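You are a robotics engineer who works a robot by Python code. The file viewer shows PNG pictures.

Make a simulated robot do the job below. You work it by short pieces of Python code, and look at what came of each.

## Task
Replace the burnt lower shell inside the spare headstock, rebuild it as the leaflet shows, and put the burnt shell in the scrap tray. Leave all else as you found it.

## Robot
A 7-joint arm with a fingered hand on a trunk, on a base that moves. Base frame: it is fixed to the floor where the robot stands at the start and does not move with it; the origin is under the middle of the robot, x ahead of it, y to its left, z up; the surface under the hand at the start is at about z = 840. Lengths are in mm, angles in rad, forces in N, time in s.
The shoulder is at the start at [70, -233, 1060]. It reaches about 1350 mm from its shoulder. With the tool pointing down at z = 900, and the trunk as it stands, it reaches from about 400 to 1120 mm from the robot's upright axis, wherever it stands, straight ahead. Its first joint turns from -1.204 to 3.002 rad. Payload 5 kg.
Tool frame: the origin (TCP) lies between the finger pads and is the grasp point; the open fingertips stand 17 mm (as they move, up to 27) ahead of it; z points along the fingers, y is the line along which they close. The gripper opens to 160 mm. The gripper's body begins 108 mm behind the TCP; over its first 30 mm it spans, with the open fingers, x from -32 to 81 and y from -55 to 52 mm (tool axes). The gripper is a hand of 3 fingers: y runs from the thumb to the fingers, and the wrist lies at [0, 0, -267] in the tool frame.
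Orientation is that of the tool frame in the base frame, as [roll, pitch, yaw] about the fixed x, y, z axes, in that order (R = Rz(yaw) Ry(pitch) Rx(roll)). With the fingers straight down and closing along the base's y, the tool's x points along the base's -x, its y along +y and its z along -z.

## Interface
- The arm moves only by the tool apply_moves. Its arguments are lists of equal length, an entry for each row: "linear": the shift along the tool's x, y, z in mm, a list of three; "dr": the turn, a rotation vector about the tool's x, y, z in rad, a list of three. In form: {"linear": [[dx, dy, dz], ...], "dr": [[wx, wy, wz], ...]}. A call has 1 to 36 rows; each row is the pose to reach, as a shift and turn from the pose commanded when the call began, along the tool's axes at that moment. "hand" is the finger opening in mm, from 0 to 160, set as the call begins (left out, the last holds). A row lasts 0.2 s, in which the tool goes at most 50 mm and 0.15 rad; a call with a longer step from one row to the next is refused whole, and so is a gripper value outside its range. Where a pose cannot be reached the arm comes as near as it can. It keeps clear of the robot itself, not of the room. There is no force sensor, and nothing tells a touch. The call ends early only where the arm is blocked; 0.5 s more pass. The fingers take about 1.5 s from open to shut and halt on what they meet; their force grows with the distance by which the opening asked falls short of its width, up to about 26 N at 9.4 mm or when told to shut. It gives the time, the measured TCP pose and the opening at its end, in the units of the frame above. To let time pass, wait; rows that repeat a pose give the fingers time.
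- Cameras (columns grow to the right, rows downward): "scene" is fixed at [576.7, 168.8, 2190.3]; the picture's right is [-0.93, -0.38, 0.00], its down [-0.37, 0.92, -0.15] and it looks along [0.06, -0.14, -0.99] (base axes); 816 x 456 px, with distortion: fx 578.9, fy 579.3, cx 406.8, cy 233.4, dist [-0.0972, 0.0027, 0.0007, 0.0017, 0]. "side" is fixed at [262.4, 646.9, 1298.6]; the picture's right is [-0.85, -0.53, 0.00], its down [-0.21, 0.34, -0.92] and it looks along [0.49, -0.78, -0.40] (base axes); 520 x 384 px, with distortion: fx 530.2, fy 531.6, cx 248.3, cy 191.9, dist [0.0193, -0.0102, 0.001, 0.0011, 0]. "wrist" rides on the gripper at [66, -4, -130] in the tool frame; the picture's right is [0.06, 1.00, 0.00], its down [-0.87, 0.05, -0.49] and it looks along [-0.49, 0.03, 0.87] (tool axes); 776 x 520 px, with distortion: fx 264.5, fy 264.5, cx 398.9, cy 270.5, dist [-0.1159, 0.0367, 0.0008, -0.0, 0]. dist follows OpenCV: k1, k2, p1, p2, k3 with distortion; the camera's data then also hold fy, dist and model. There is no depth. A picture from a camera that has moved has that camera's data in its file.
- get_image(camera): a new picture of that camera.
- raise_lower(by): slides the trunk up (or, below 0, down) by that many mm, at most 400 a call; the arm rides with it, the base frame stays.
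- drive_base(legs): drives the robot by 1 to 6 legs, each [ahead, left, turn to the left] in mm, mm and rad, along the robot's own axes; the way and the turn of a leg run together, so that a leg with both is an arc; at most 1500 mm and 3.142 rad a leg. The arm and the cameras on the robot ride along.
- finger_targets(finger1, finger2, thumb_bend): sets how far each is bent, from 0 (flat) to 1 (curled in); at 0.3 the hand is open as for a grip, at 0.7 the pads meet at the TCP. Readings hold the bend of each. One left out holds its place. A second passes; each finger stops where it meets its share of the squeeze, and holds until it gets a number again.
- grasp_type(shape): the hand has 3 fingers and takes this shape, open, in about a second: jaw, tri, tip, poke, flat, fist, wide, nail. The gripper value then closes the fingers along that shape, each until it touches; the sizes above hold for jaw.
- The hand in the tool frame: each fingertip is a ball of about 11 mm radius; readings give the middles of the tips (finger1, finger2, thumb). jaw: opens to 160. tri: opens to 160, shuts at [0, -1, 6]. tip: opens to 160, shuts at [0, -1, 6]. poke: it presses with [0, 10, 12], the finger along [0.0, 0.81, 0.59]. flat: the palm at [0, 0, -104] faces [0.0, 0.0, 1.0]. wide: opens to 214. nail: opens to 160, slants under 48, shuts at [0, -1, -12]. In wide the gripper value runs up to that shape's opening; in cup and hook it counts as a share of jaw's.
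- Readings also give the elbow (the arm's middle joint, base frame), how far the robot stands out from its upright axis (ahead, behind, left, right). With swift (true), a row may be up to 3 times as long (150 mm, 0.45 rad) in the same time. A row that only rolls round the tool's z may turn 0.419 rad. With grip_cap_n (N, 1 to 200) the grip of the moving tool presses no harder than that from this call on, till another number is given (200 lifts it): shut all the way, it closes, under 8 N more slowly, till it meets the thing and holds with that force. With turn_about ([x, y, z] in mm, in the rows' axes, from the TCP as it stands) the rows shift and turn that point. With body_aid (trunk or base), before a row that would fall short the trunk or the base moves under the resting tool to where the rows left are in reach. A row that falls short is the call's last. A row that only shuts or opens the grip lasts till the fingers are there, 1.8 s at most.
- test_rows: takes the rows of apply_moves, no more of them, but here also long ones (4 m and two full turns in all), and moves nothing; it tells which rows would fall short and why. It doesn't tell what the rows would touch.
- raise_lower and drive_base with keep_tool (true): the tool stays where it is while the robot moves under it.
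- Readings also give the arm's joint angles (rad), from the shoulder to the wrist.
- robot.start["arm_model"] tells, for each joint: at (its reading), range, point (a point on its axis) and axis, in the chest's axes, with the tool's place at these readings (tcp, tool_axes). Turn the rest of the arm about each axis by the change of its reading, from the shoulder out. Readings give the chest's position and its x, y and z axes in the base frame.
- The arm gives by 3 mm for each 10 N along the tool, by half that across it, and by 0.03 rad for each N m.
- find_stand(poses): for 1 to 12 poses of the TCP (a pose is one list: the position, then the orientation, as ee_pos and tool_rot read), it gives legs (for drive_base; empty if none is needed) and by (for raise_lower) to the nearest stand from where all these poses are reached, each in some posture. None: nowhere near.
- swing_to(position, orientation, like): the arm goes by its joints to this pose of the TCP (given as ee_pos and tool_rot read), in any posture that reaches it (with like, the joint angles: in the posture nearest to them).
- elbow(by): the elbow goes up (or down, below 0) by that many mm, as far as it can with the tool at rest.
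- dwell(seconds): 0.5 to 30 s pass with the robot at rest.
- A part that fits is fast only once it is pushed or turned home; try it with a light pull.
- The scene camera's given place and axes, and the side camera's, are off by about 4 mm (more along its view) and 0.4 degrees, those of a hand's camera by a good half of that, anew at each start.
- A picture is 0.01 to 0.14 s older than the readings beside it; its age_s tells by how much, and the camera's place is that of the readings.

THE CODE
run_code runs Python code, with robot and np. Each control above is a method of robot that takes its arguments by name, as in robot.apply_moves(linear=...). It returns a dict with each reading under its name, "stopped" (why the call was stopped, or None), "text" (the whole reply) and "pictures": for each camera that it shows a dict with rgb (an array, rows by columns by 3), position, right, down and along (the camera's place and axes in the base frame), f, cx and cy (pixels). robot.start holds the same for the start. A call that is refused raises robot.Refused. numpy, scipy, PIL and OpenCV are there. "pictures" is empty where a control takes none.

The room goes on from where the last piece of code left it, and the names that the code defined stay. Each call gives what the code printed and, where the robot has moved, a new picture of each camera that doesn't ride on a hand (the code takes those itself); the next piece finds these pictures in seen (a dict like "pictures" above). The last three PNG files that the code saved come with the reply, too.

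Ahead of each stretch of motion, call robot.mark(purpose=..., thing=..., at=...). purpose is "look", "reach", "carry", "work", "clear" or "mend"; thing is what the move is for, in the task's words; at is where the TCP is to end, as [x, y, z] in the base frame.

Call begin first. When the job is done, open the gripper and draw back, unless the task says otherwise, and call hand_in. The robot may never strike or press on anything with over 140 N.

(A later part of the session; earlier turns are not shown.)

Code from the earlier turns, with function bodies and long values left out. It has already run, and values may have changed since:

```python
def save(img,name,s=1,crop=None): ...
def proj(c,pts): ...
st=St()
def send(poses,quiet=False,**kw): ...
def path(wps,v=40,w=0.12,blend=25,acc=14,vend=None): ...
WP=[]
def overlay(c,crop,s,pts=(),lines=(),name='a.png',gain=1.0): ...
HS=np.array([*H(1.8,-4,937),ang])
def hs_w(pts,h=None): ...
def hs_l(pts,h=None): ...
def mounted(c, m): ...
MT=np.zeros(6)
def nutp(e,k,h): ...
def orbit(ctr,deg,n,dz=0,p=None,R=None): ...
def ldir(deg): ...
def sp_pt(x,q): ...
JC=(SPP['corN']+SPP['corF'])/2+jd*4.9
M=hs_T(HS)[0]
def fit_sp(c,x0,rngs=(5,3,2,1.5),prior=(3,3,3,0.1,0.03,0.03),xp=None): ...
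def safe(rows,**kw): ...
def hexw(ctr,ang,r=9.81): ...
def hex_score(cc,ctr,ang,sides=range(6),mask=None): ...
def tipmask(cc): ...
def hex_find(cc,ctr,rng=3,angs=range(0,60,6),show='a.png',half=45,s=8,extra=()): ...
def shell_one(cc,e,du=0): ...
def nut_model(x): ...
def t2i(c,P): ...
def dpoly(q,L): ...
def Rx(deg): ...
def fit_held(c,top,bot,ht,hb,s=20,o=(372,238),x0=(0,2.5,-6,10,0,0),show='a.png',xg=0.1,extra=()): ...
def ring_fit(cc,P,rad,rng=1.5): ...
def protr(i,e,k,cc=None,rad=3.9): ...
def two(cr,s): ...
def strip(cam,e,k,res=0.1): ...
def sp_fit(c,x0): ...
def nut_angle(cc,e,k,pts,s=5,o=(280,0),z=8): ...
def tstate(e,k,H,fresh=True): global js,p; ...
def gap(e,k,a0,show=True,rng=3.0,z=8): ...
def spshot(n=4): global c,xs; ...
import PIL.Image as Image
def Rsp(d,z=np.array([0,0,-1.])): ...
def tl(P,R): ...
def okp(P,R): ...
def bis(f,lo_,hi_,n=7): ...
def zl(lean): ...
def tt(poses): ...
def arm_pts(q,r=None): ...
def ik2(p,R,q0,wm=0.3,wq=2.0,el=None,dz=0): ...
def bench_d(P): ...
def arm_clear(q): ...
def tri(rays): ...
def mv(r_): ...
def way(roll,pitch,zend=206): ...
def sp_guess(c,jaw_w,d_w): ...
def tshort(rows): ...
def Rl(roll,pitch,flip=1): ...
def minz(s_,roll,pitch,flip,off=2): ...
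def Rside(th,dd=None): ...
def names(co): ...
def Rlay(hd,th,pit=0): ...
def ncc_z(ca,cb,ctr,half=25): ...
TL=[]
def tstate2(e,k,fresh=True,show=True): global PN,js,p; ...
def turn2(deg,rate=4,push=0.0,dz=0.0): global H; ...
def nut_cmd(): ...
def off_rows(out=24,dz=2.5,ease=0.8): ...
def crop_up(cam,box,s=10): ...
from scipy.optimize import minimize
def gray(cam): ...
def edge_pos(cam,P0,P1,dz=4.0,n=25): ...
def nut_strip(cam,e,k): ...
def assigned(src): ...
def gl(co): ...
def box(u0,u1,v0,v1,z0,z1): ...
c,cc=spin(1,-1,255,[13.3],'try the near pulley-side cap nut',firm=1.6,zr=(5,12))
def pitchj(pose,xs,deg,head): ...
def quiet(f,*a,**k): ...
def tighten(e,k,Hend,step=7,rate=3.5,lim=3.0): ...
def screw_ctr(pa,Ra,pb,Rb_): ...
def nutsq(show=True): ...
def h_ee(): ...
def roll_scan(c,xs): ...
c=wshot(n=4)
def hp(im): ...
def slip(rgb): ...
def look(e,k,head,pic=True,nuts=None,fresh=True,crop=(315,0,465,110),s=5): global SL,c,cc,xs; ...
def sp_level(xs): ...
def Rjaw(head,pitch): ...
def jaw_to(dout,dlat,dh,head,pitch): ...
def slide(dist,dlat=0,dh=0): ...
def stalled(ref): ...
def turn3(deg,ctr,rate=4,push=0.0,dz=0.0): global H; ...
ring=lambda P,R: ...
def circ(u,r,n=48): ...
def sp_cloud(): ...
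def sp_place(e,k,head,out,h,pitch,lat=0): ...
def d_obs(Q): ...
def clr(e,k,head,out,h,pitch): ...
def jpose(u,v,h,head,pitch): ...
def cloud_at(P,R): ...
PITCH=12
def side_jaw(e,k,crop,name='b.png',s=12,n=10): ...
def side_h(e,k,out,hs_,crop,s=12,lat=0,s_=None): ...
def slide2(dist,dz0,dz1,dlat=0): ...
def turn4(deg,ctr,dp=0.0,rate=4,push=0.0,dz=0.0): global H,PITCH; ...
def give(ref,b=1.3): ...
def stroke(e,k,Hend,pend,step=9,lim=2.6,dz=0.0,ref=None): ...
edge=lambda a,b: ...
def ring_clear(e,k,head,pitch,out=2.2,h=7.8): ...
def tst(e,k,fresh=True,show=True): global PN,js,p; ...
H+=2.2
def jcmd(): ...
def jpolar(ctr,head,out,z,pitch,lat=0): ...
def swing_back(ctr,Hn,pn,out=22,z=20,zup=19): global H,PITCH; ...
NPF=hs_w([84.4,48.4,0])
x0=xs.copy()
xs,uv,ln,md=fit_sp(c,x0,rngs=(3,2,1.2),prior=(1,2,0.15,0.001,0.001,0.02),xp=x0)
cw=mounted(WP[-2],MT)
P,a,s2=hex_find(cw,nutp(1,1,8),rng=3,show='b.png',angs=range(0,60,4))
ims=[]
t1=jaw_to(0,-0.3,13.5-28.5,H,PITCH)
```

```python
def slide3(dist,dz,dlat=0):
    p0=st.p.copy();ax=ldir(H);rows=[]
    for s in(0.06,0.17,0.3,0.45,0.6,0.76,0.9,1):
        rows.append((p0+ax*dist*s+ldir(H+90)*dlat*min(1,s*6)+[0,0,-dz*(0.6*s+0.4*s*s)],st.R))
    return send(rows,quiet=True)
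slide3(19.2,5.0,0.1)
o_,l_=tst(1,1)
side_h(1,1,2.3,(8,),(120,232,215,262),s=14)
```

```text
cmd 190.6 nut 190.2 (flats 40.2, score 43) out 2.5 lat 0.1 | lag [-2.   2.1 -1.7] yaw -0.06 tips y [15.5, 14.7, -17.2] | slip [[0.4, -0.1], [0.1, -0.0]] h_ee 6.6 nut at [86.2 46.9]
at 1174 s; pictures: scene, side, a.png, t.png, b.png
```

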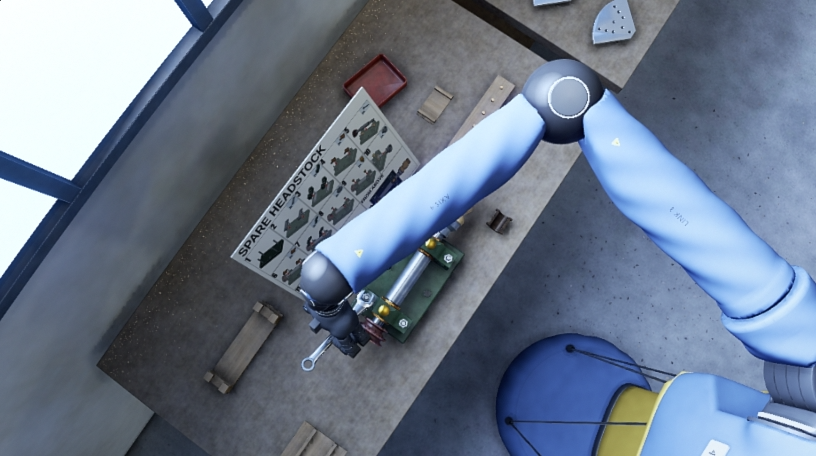

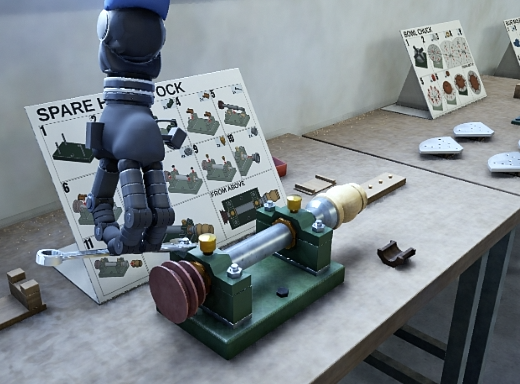

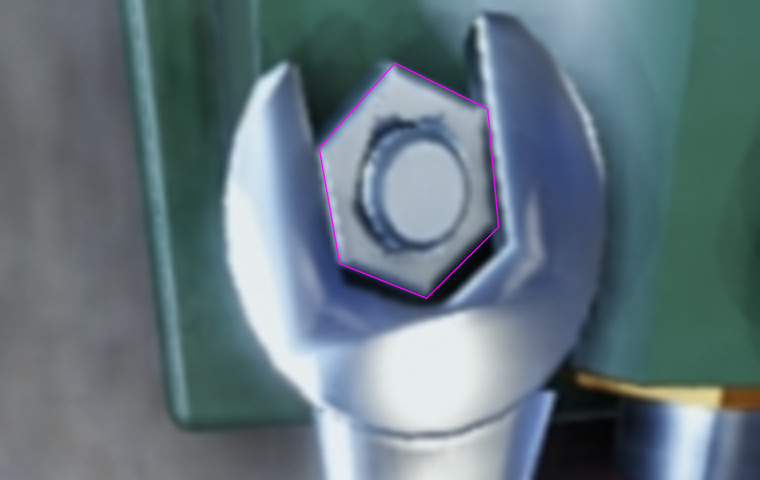

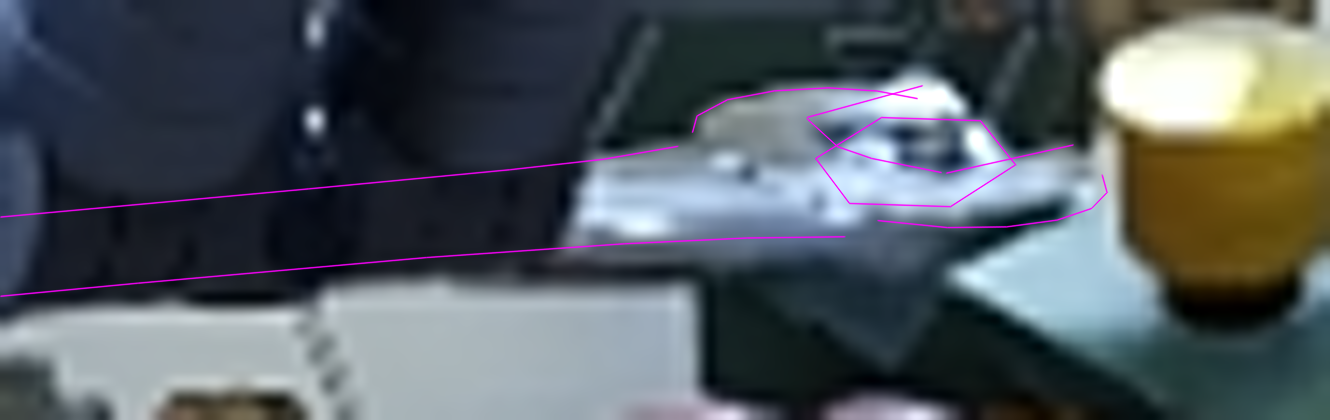

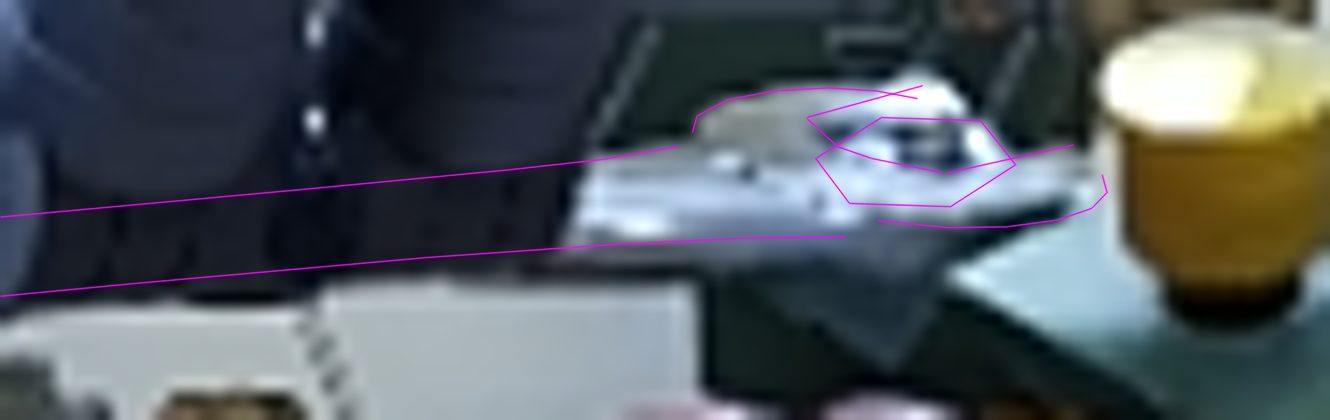

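```python
CT_=hs_w([83.9,49.6,0]);ref=TL[-1];print(hs_l(jcmd()))
robot.mark(purpose='work',thing='tighten the far pulley-side cap nut',at=orbit(CT_,-62,1)[0][0].tolist())
ok=stroke(1,1,140,17,step=8.5,dz=-0.2,lim=2.8)
print(ok)
```

```text
[86.98 48.13  3.92]
  cmd 182.2 nut 184.4 (flats 34.4, score 46) out 3.0 lat -0.4 | lag [-2.4  2.6  0.6] yaw 0.26 tips y [15.5, 14.7, -17.2] | slip [[-0.4, 0.1], [0.7, 0.0]] h_ee 6.8 nut at [86.8 48.4]
     give 1.3  nut-H 2.3
  cmd 173.7 nut 177.0 (flats 27.0, score 46) out 2.8 lat -0.3 | lag [-0.4  0.5 -1.4] yaw 0.11 tips y [15.5, 14.7, -17.2] | slip [[-14.0, -12.7], [1.0, 0.0]] h_ee 8.1 nut at [84.3 49.6]
     give -0.8  nut-H 3.2
  cmd 165.3 nut 168.0 (flats 18.0, score 46) out 2.8 lat -0.1 | lag [-0.9  2.8 -1.6] yaw 0.14 tips y [15.5, 14.7, -17.2] | slip ['?', [1.1, 0.0]] h_ee 7.6 nut at [85.8 47.6]
     give 1.5  nut-H 2.7
  cmd 156.9 nut 158.8 (flats 8.8, score 47) out 3.2 lat -0.8 | lag [-0.4  4.3 -1. ] yaw 0.25 tips y [15.5, 14.7, -17.2] | slip [[-0.1, -0.1], [1.1, -0.0]] h_ee 6.2 nut at [86.2 47.2]
     give 3.0  nut-H 1.9
False
at 1186 s; pictures: scene, side, a.png
```

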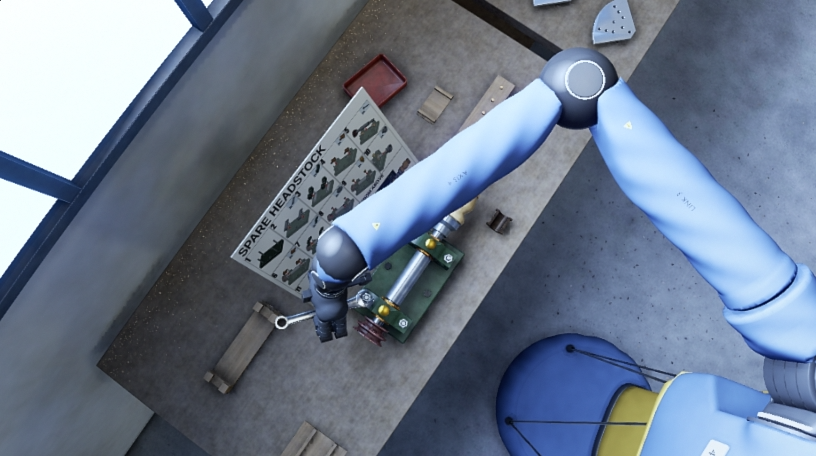

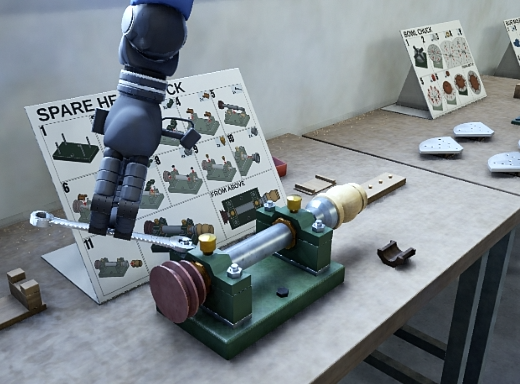

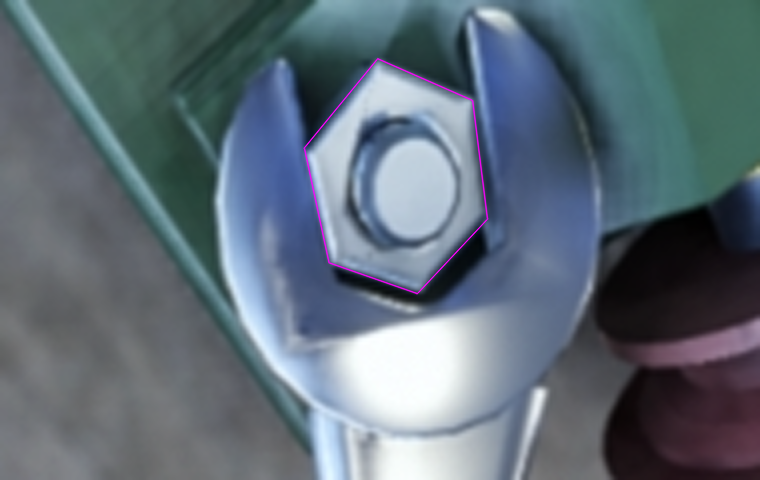

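```python
slip0=slip
def slip(rgb): return [s if abs(s[0])<7 and abs(s[1])<8 else (s[0],s[1],0.0) for s in slip0(rgb)]
def stroke(e,k,Hend,pend,step=9,lim=4.0,dz=0.0,ref=None,push=0.0,nl=4.7):
    ref=ref or TL[-1];H0,P0=H,PITCH
    n=int(np.ceil((H-Hend)/step-1e-6))
    for i in range(n):
        turn4((Hend-H0)/n,CT_,(pend-P0)/n,dz=dz/n,push=push/n);o_,l_=tst(e,k);gv=give(ref);t=TL[-1]
        print('     give %.1f  nut-H %.1f'%(gv,t['nut']-t['H']))
        if gv>lim or t['nut']-t['H']>nl or st.last['stopped']: return False
    return True
ok=stroke(1,1,141,17.2,step=8.5,ref=ref)
if ok: ok=stroke(1,1,127.5,19.8,step=7,dz=0.7,ref=ref)
print(ok)
```

```text
cmd 148.9 nut 150.4 (flats 0.4, score 45) out 3.0 lat -0.7 | lag [-1.4  3.8 -2.5] yaw 0.27 tips y [15.5, 15.9, -17.2] | slip [[-0.1, -0.1], '?'] h_ee 7.1 nut at [86.2 48.6]
     give 3.1  nut-H 1.4
  cmd 141.0 nut 144.4 (flats 54.4, score 46) out 3.1 lat -1.4 | lag [-0.2  3.7 -1.3] yaw 0.31 tips y [15.5, 15.9, -17.2] | slip [[-1.1, -0.5], '?'] h_ee 7.5 nut at [85.6 48.4]
     give 3.0  nut-H 3.4
  cmd 134.2 nut 139.9 (flats 49.9, score 47) out 3.5 lat -2.4 | lag [ 0.4  4.7 -1.8] yaw 0.64 tips y [15.5, 15.4, -17.2] | slip [[-2.1, -0.6], '?'] h_ee 6.1 nut at [84.8 48.1]
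     give 3.8  nut-H 5.7
False
at 1195 s; pictures: scene, side, a.png
```

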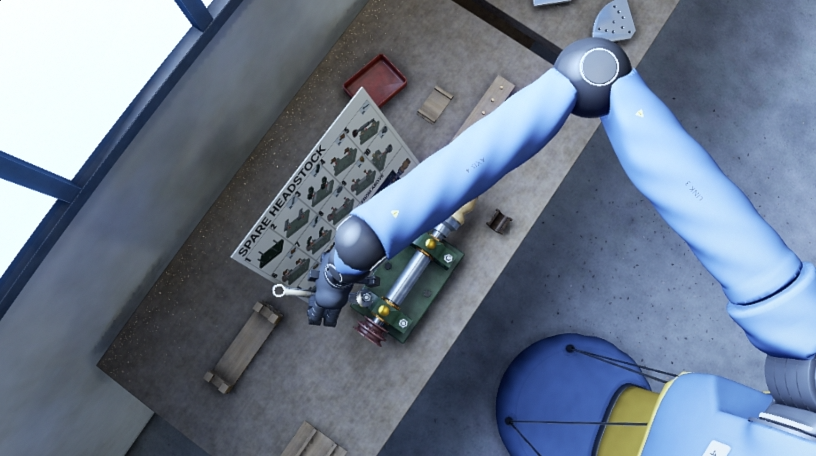

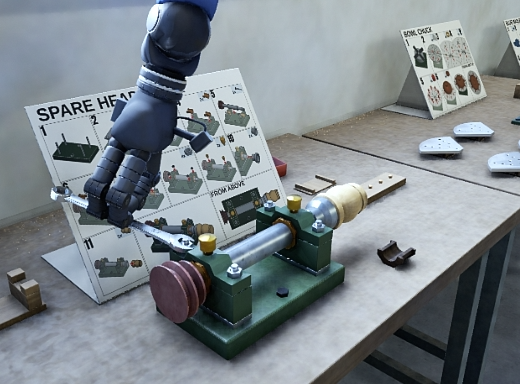

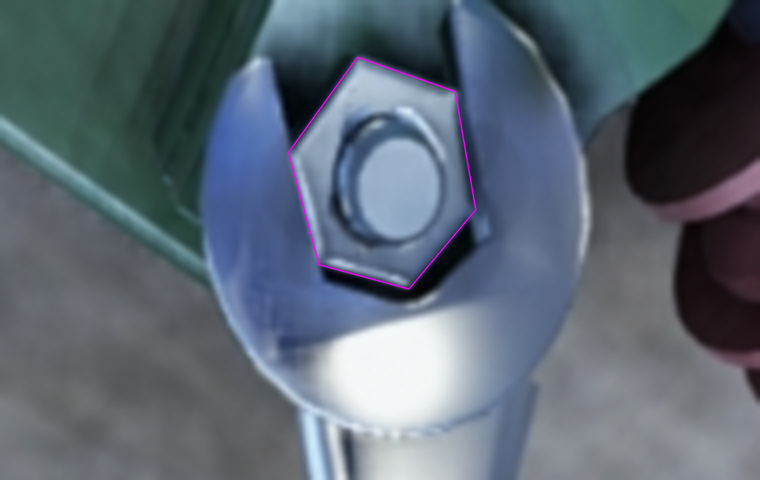

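```python
ok=stroke(1,1,126.5,20,step=4,dz=0.3,ref=ref,lim=6,nl=8)
print(ok)
save(np.concatenate([WP[i]['rgb'][0:400,340:470] for i in (len(WP)-10,len(WP)-4,len(WP)-3,len(WP)-2,len(WP)-1)],1),'b.png',2.5)
```

```text
cmd 130.4 nut 134.4 (flats 44.4, score 44) out 3.1 lat -1.4 | lag [-0.6  3.4 -0.9] yaw 0.22 tips y [15.5, 15.2, -17.2] | slip [[-1.0, -0.7], '?'] h_ee 6.1 nut at [85.7 49. ]
     give 2.3  nut-H 4.1
  cmd 126.5 nut 131.9 (flats 41.9, score 43) out 3.4 lat -1.4 | lag [-0.8  4.2 -0.7] yaw 0.54 tips y [15.5, 14.9, -17.2] | slip [[-1.0, -0.3], '?'] h_ee 6.5 nut at [85.7 49.5]
     give 3.0  nut-H 5.4
True
at 1201 s; pictures: scene, side, a.png, b.png
```

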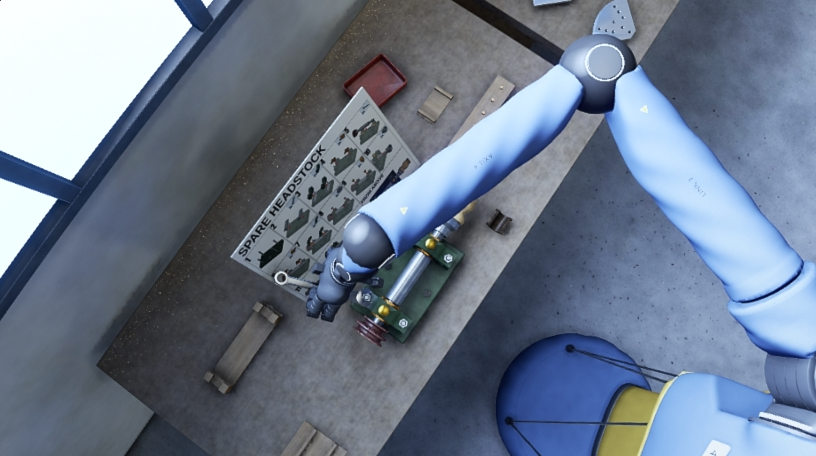

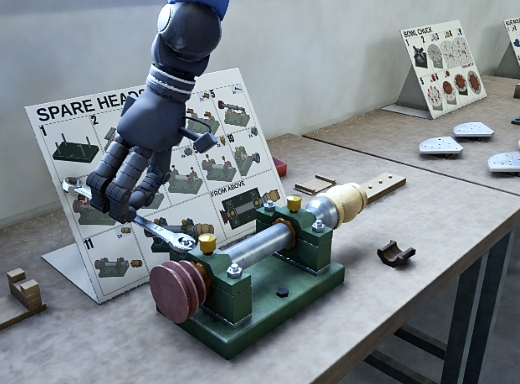

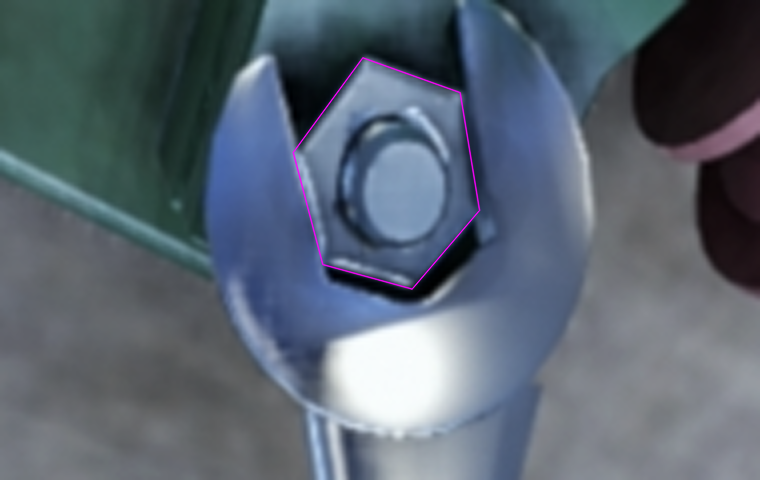

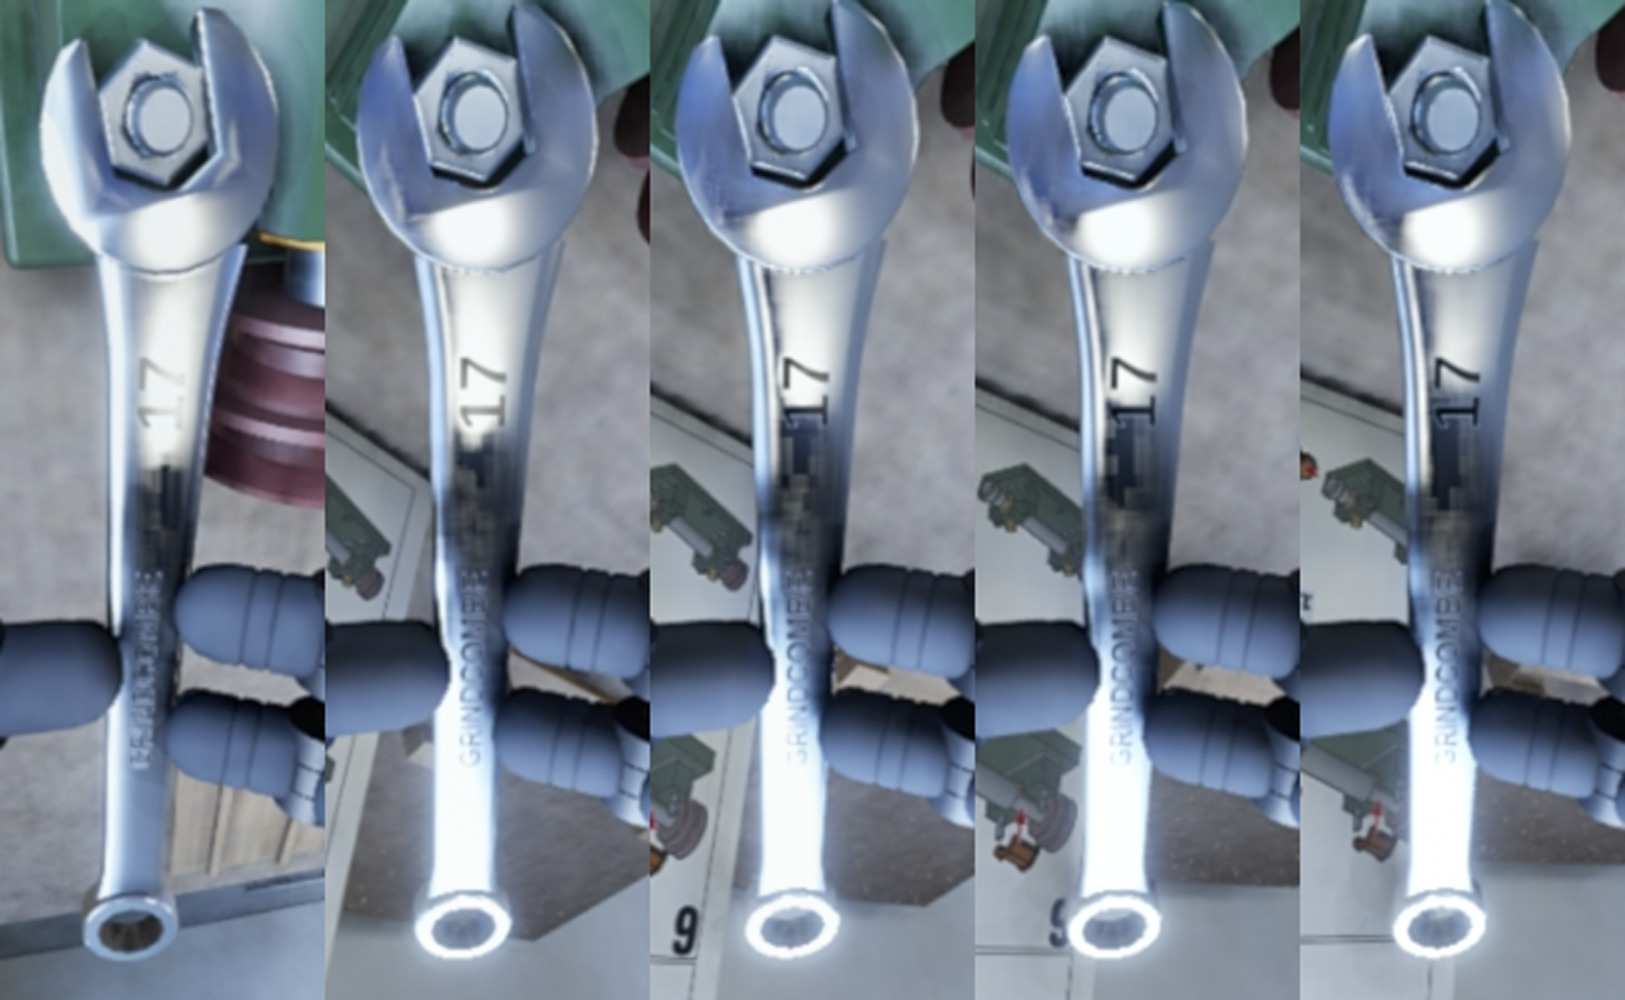

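```python
rows=[orbit(CT_,a_,1)[0] for a_ in(1.5,3.4,4.6)]
robot.mark(purpose='work',thing='reset the spanner on the far pulley-side cap nut',at=(rows[-1][0]+[0,0,5]).tolist())
r=safe(rows,quiet=True);H+=4.6
o_,l_=tst(1,1)
```

```text
cmd 131.1 nut 128.9 (flats 38.9, score 43) out 3.1 lat -0.1 | lag [-0.8  3.  -2.5] yaw -0.37 tips y [15.5, 14.9, -17.2] | slip [[0.0, -0.8], '?'] h_ee 7.9 nut at [86.8 47.8]
at 1202 s; pictures: scene, side, a.png
```

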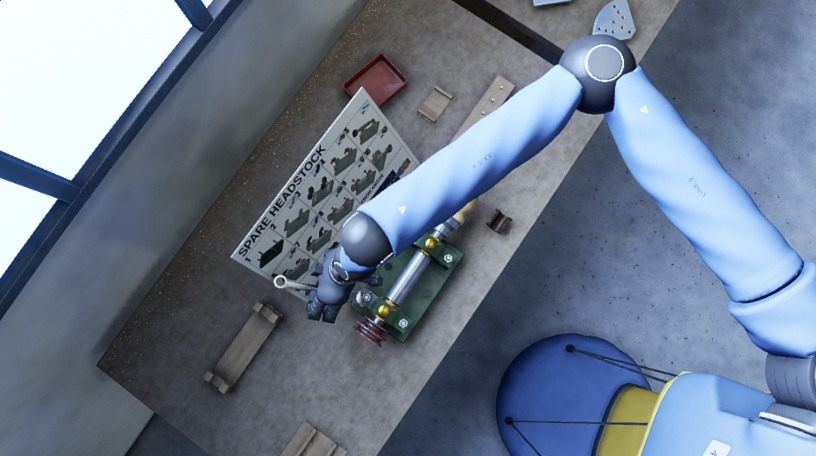

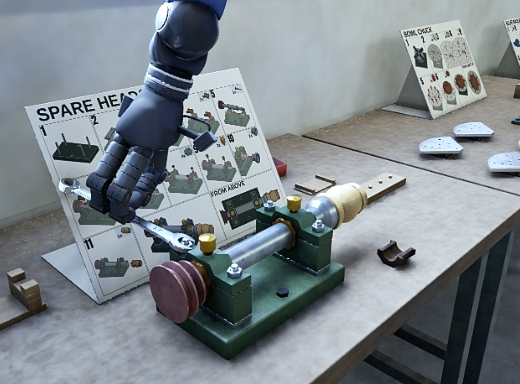

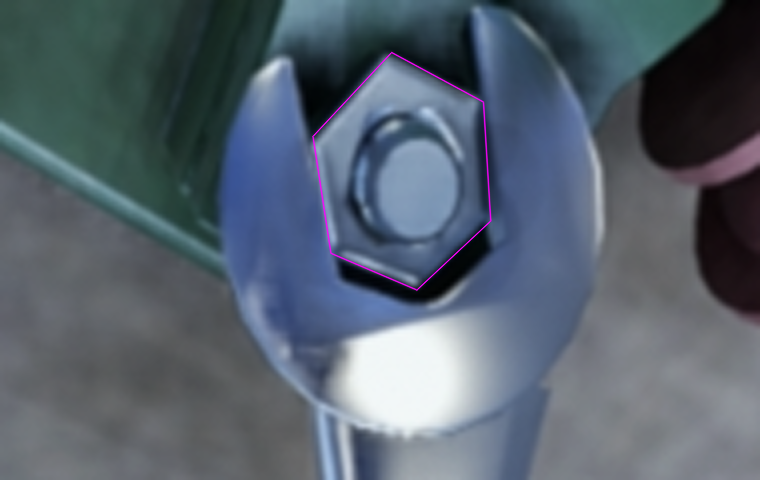

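```python
def lift_off(e,k,back=0.5):
    P,R=orbit(CT_,-back,1)[0]
    global H
    rows=[(P-ldir(H)*k_+[0,0,z_],R) for k_,z_ in((0.3,1),(0.8,3),(1.2,5))]
    r=safe(rows,quiet=True);H-=back
    (js_,p_),txt=quiet(look,e,k,H,nuts=(),fresh=True,pic=False)
    cw=dict(c);P,a,s2=hex_find(cw,nutp(e,k,8),rng=3,show='c.png',angs=range(0,60,4))
    print('lifted: flats %.1f score %.0f'%(a,s2),hs_l(P),'xs',np.round(xs[:3],1),'slip',np.array(SL).tolist(),st.last['fingertips'],'h_ee',round(h_ee(),1))
    return a,(SL[0][2]>0.45 and abs(SL[0][0])<2.5 and abs(SL[0][1])<2)
a_,okk=lift_off(1,1)
if okk:
    Hn=150+0.5*(a_+40.4)-0.5
    robot.mark(purpose='work',thing='reset the spanner on the far pulley-side cap nut',at=jpolar(NPF,Hn,22,9,16)[0].tolist())
    swing_back(NPF,Hn,16,out=22,z=20)
    js,p=look(1,1,H,nuts=(),crop=(280,0,520,140),pic=False)
    print('ee z',st.last['ee_pos'][2]-HS[2],h_ee())
    g=gap(1,1,41)
    side_h(1,1,21.4,(24.5,),(120,215,215,262),s=12)
```

```text
lifted: flats 41.0 score 41 [85.49 48.19  8.  ] xs [97.  -5.   1.4] slip [[-0.0, -0.7, 0.53], [-6.0, -1.1, 0.29]] [[14.9, 15.5, -10.2], [-15.8, 14.9, -11.2], [-0.5, -17.2, -11.7]] h_ee 13.7
[(10, 10), (12, 11), (14, 14), (15, 19), (15, 32), (15, 50), (15, 69), (14, 87), (14, 100), (13, 112), (11, 117), (10, 119), (9, 121), (8, 121)]
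spanner in hand [96.99 -5.5   1.44] [ 9.5  -0.03 -2.21] 0.32 291 slip px [(np.float64(-0.9), np.float64(-0.7), 0.78), (np.float64(0.0), np.float64(-0.1), 0.73)]
  fit: tcp shift [-1.4  -3.09 -2.54] rot [-0.6   1.08  3.34] n 102 md 0.14
jaw: out, lateral, height, angle [21.56 -2.43 19.16  0.62]
ee z 48.354076806148214 21.46516641878518
  nut flats 45.5 (score 17, off [0.3 0.9]) -> jaw heading wanted 195.5; out, lat, h, angle [22.27  1.67 21.62 -4.82] ee z 48.4
at 1209 s; pictures: scene, side, a.png, t.png, b.png
```

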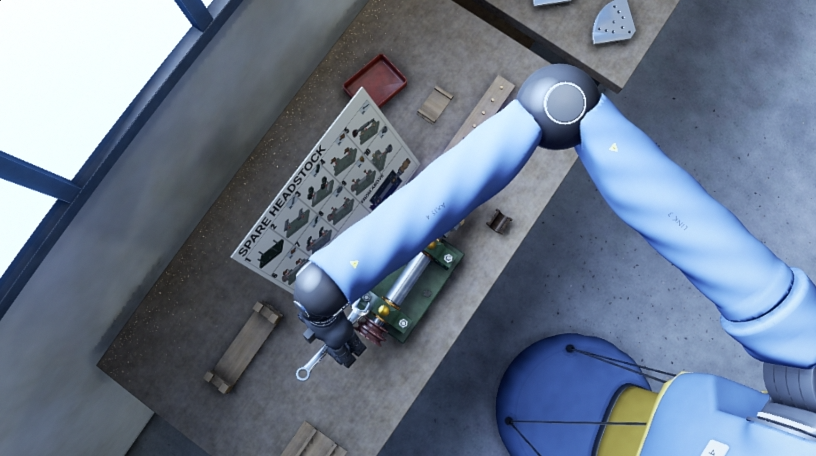

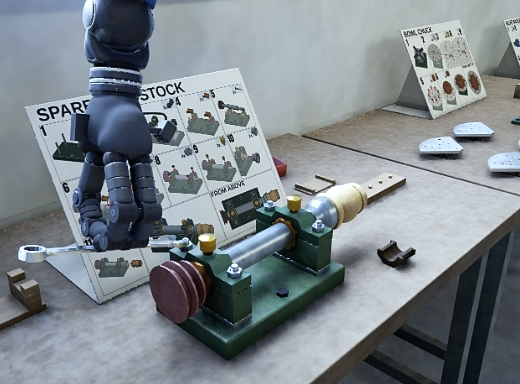

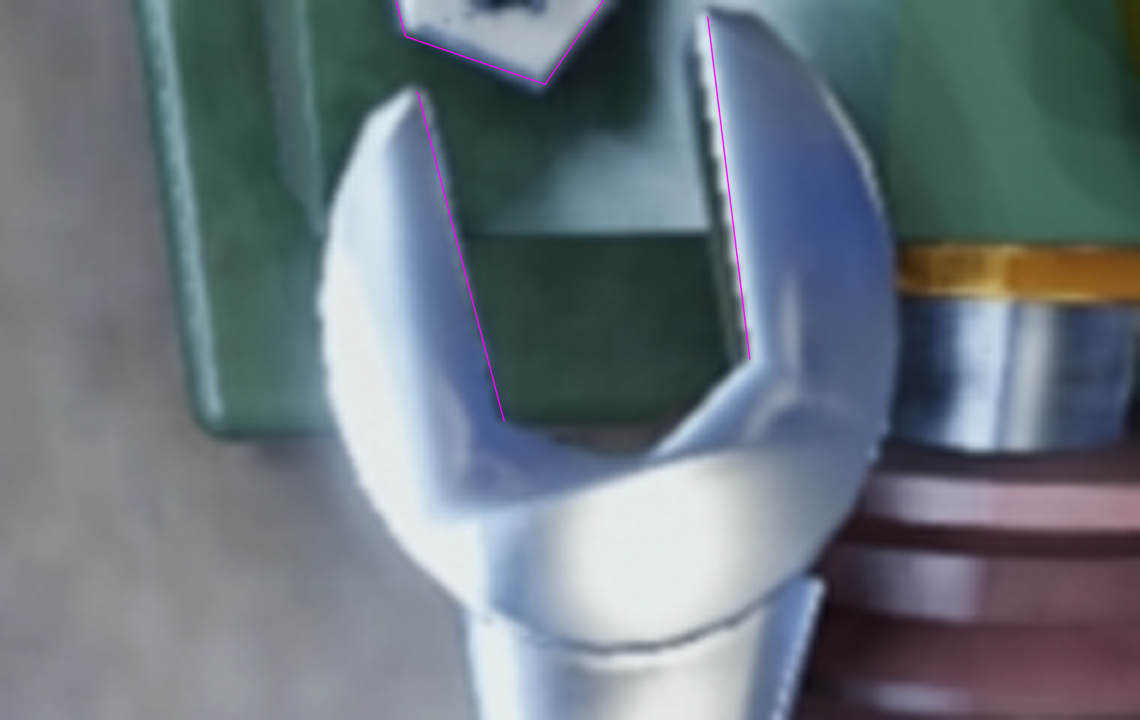

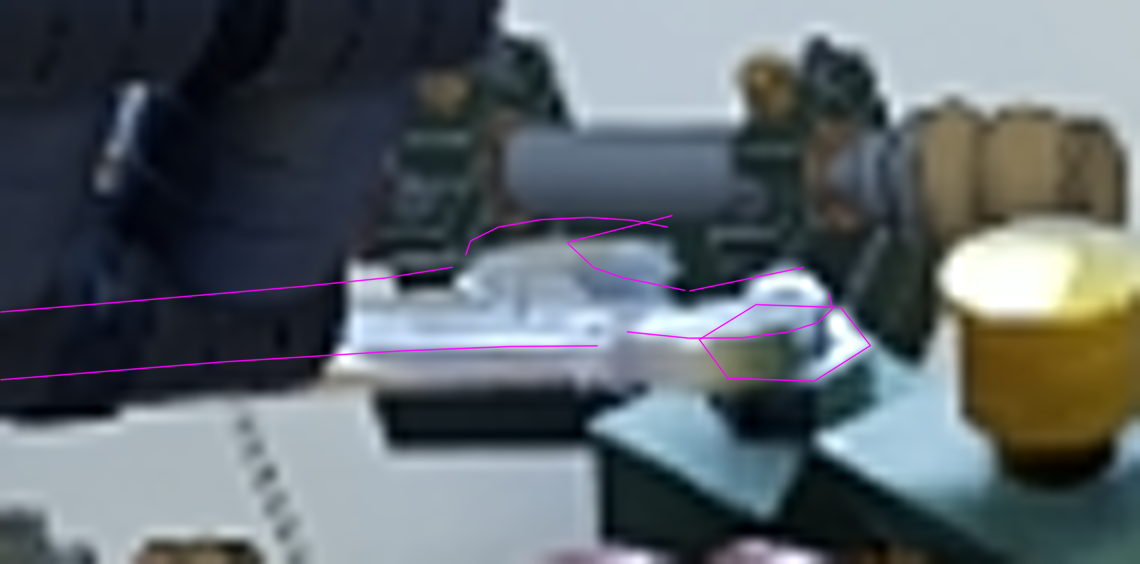

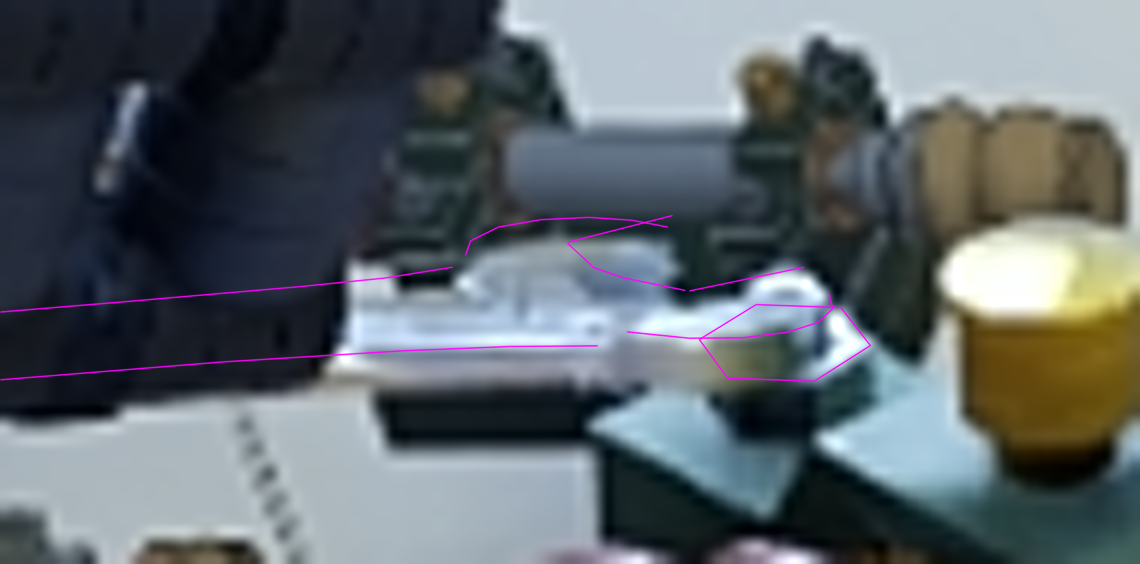

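```python
t1=jaw_to(-0.5,0.2,-9.3,H,PITCH)
robot.mark(purpose='work',thing='spanner on the far pulley-side cap nut',at=t1[0].tolist())
r=safe(path([(t1[0]+[0,0,4],t1[1],6),(t1[0],t1[1],4)],v=6,w=0.05,acc=5,blend=2),quiet=True)
js,p=look(1,1,H,nuts=(),crop=(280,0,520,140),pic=False)
print('ee z',st.last['ee_pos'][2]-HS[2],h_ee(),H)
g=gap(1,1,41)
side_h(1,1,21.4,(12.5,14.5),(120,232,215,262),s=14)
```

```text
spanner in hand [96.96 -5.61  1.44] [ 9.5  -0.03 -2.23] 0.33 303 slip px [(np.float64(-1.0), np.float64(-0.6), 0.82), (np.float64(0.0), np.float64(-0.1), 0.73)]
  fit: tcp shift [-1.41 -0.23  0.36] rot [-0.32  0.65  3.67] n 112 md 0.12
jaw: out, lateral, height, angle [20.39  0.21 14.57  0.07]
ee z 39.25407680614819 13.20784814576516 190.21606682249237
  nut flats 50.0 (score 19, off [0.3 0.3]) -> jaw heading wanted 200.0; out, lat, h, angle [21.27  3.65 14.16 -9.86] ee z 39.3
at 1210 s; pictures: scene, side, a.png, t.png, b.png
```

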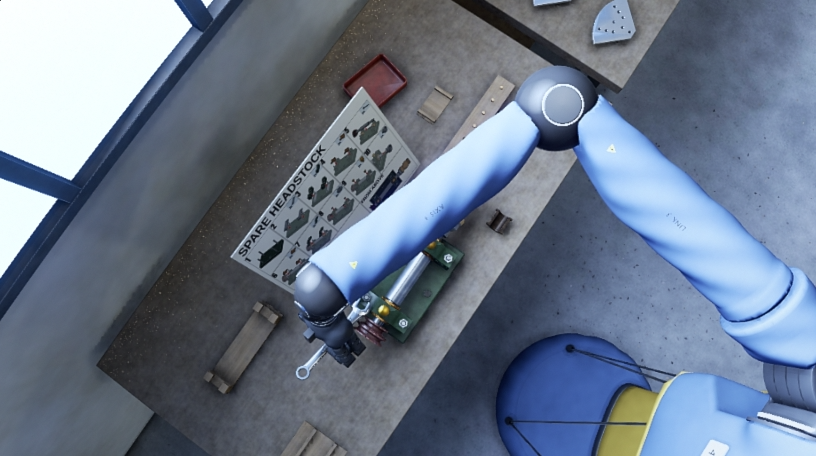

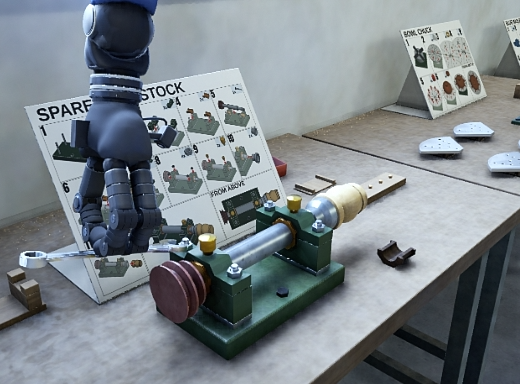

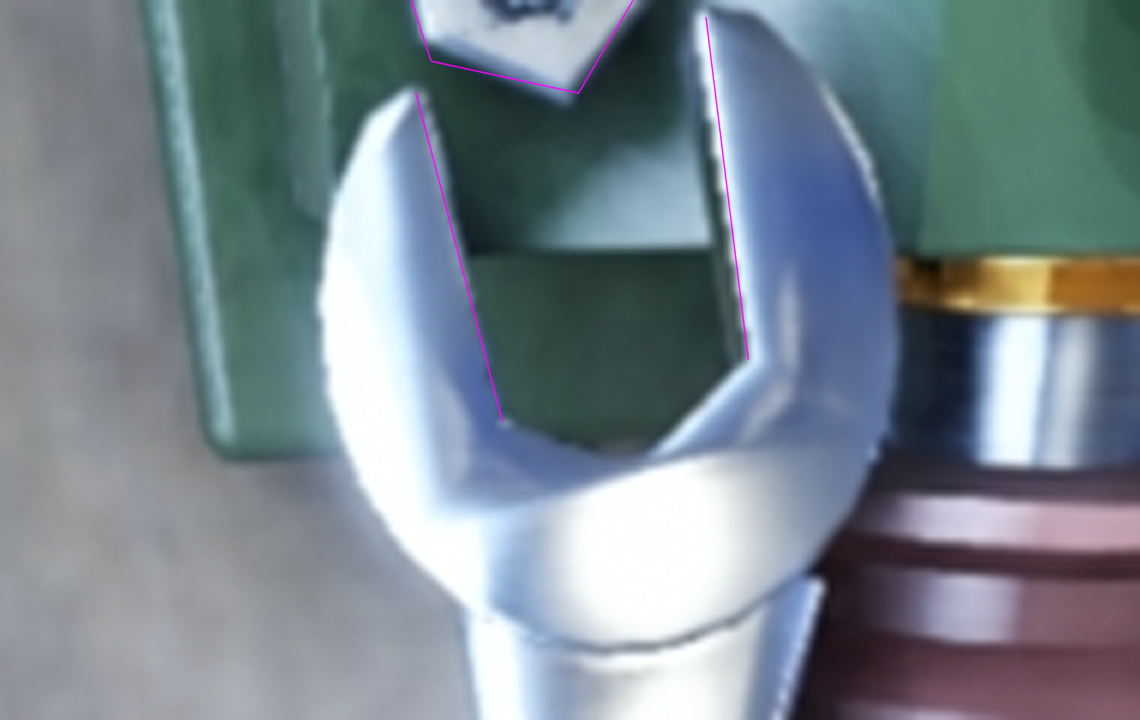

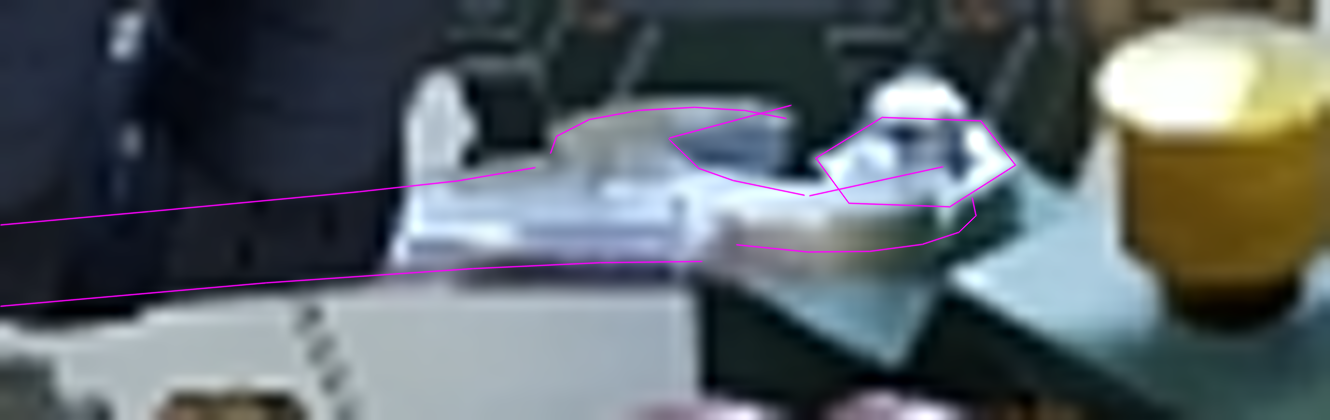

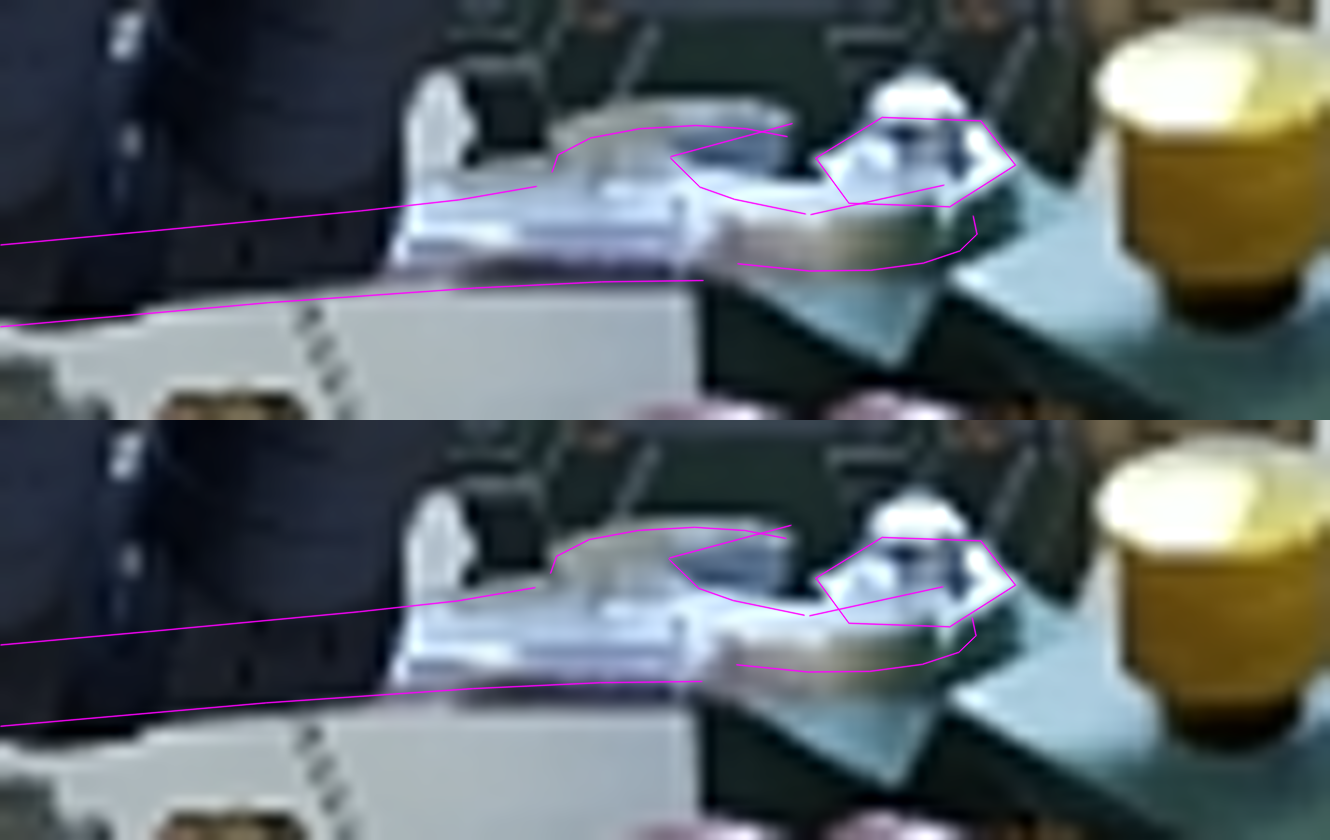

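```python
def slide3(dist,dz,dlat=0,dz0=0):
    p0=st.p.copy()+[0,0,-dz0];ax=ldir(H);rows=[]
    if dz0>0.6: rows=[(p0+ldir(H+90)*dlat*0.7+[0,0,dz0*0.3],st.R)]
    for s in(0.05,0.16,0.3,0.45,0.6,0.76,0.9,1):
        rows.append((p0+ax*dist*s+ldir(H+90)*dlat+[0,0,-dz*(0.6*s+0.4*s*s)],st.R))
    return send(rows,quiet=True)
slide3(19.0,5.0,-0.3,dz0=2.0)
o_,l_=tst(1,1);print(hs_l(jcmd()))
side_h(1,1,2.3,(8,),(120,232,215,262),s=14)
```

```text
cmd 190.2 nut 192.2 (flats 42.2, score 42) out 2.2 lat -0.4 | lag [ 0.1  1.3 -1.7] yaw -0.17 tips y [15.5, 14.9, -17.2] | slip [[-0.9, -0.7], [0.1, -0.1]] h_ee 6.4 nut at [84.1 48.1]
[86.8  48.44  3.59]
at 1214 s; pictures: scene, side, a.png, t.png, b.png
```

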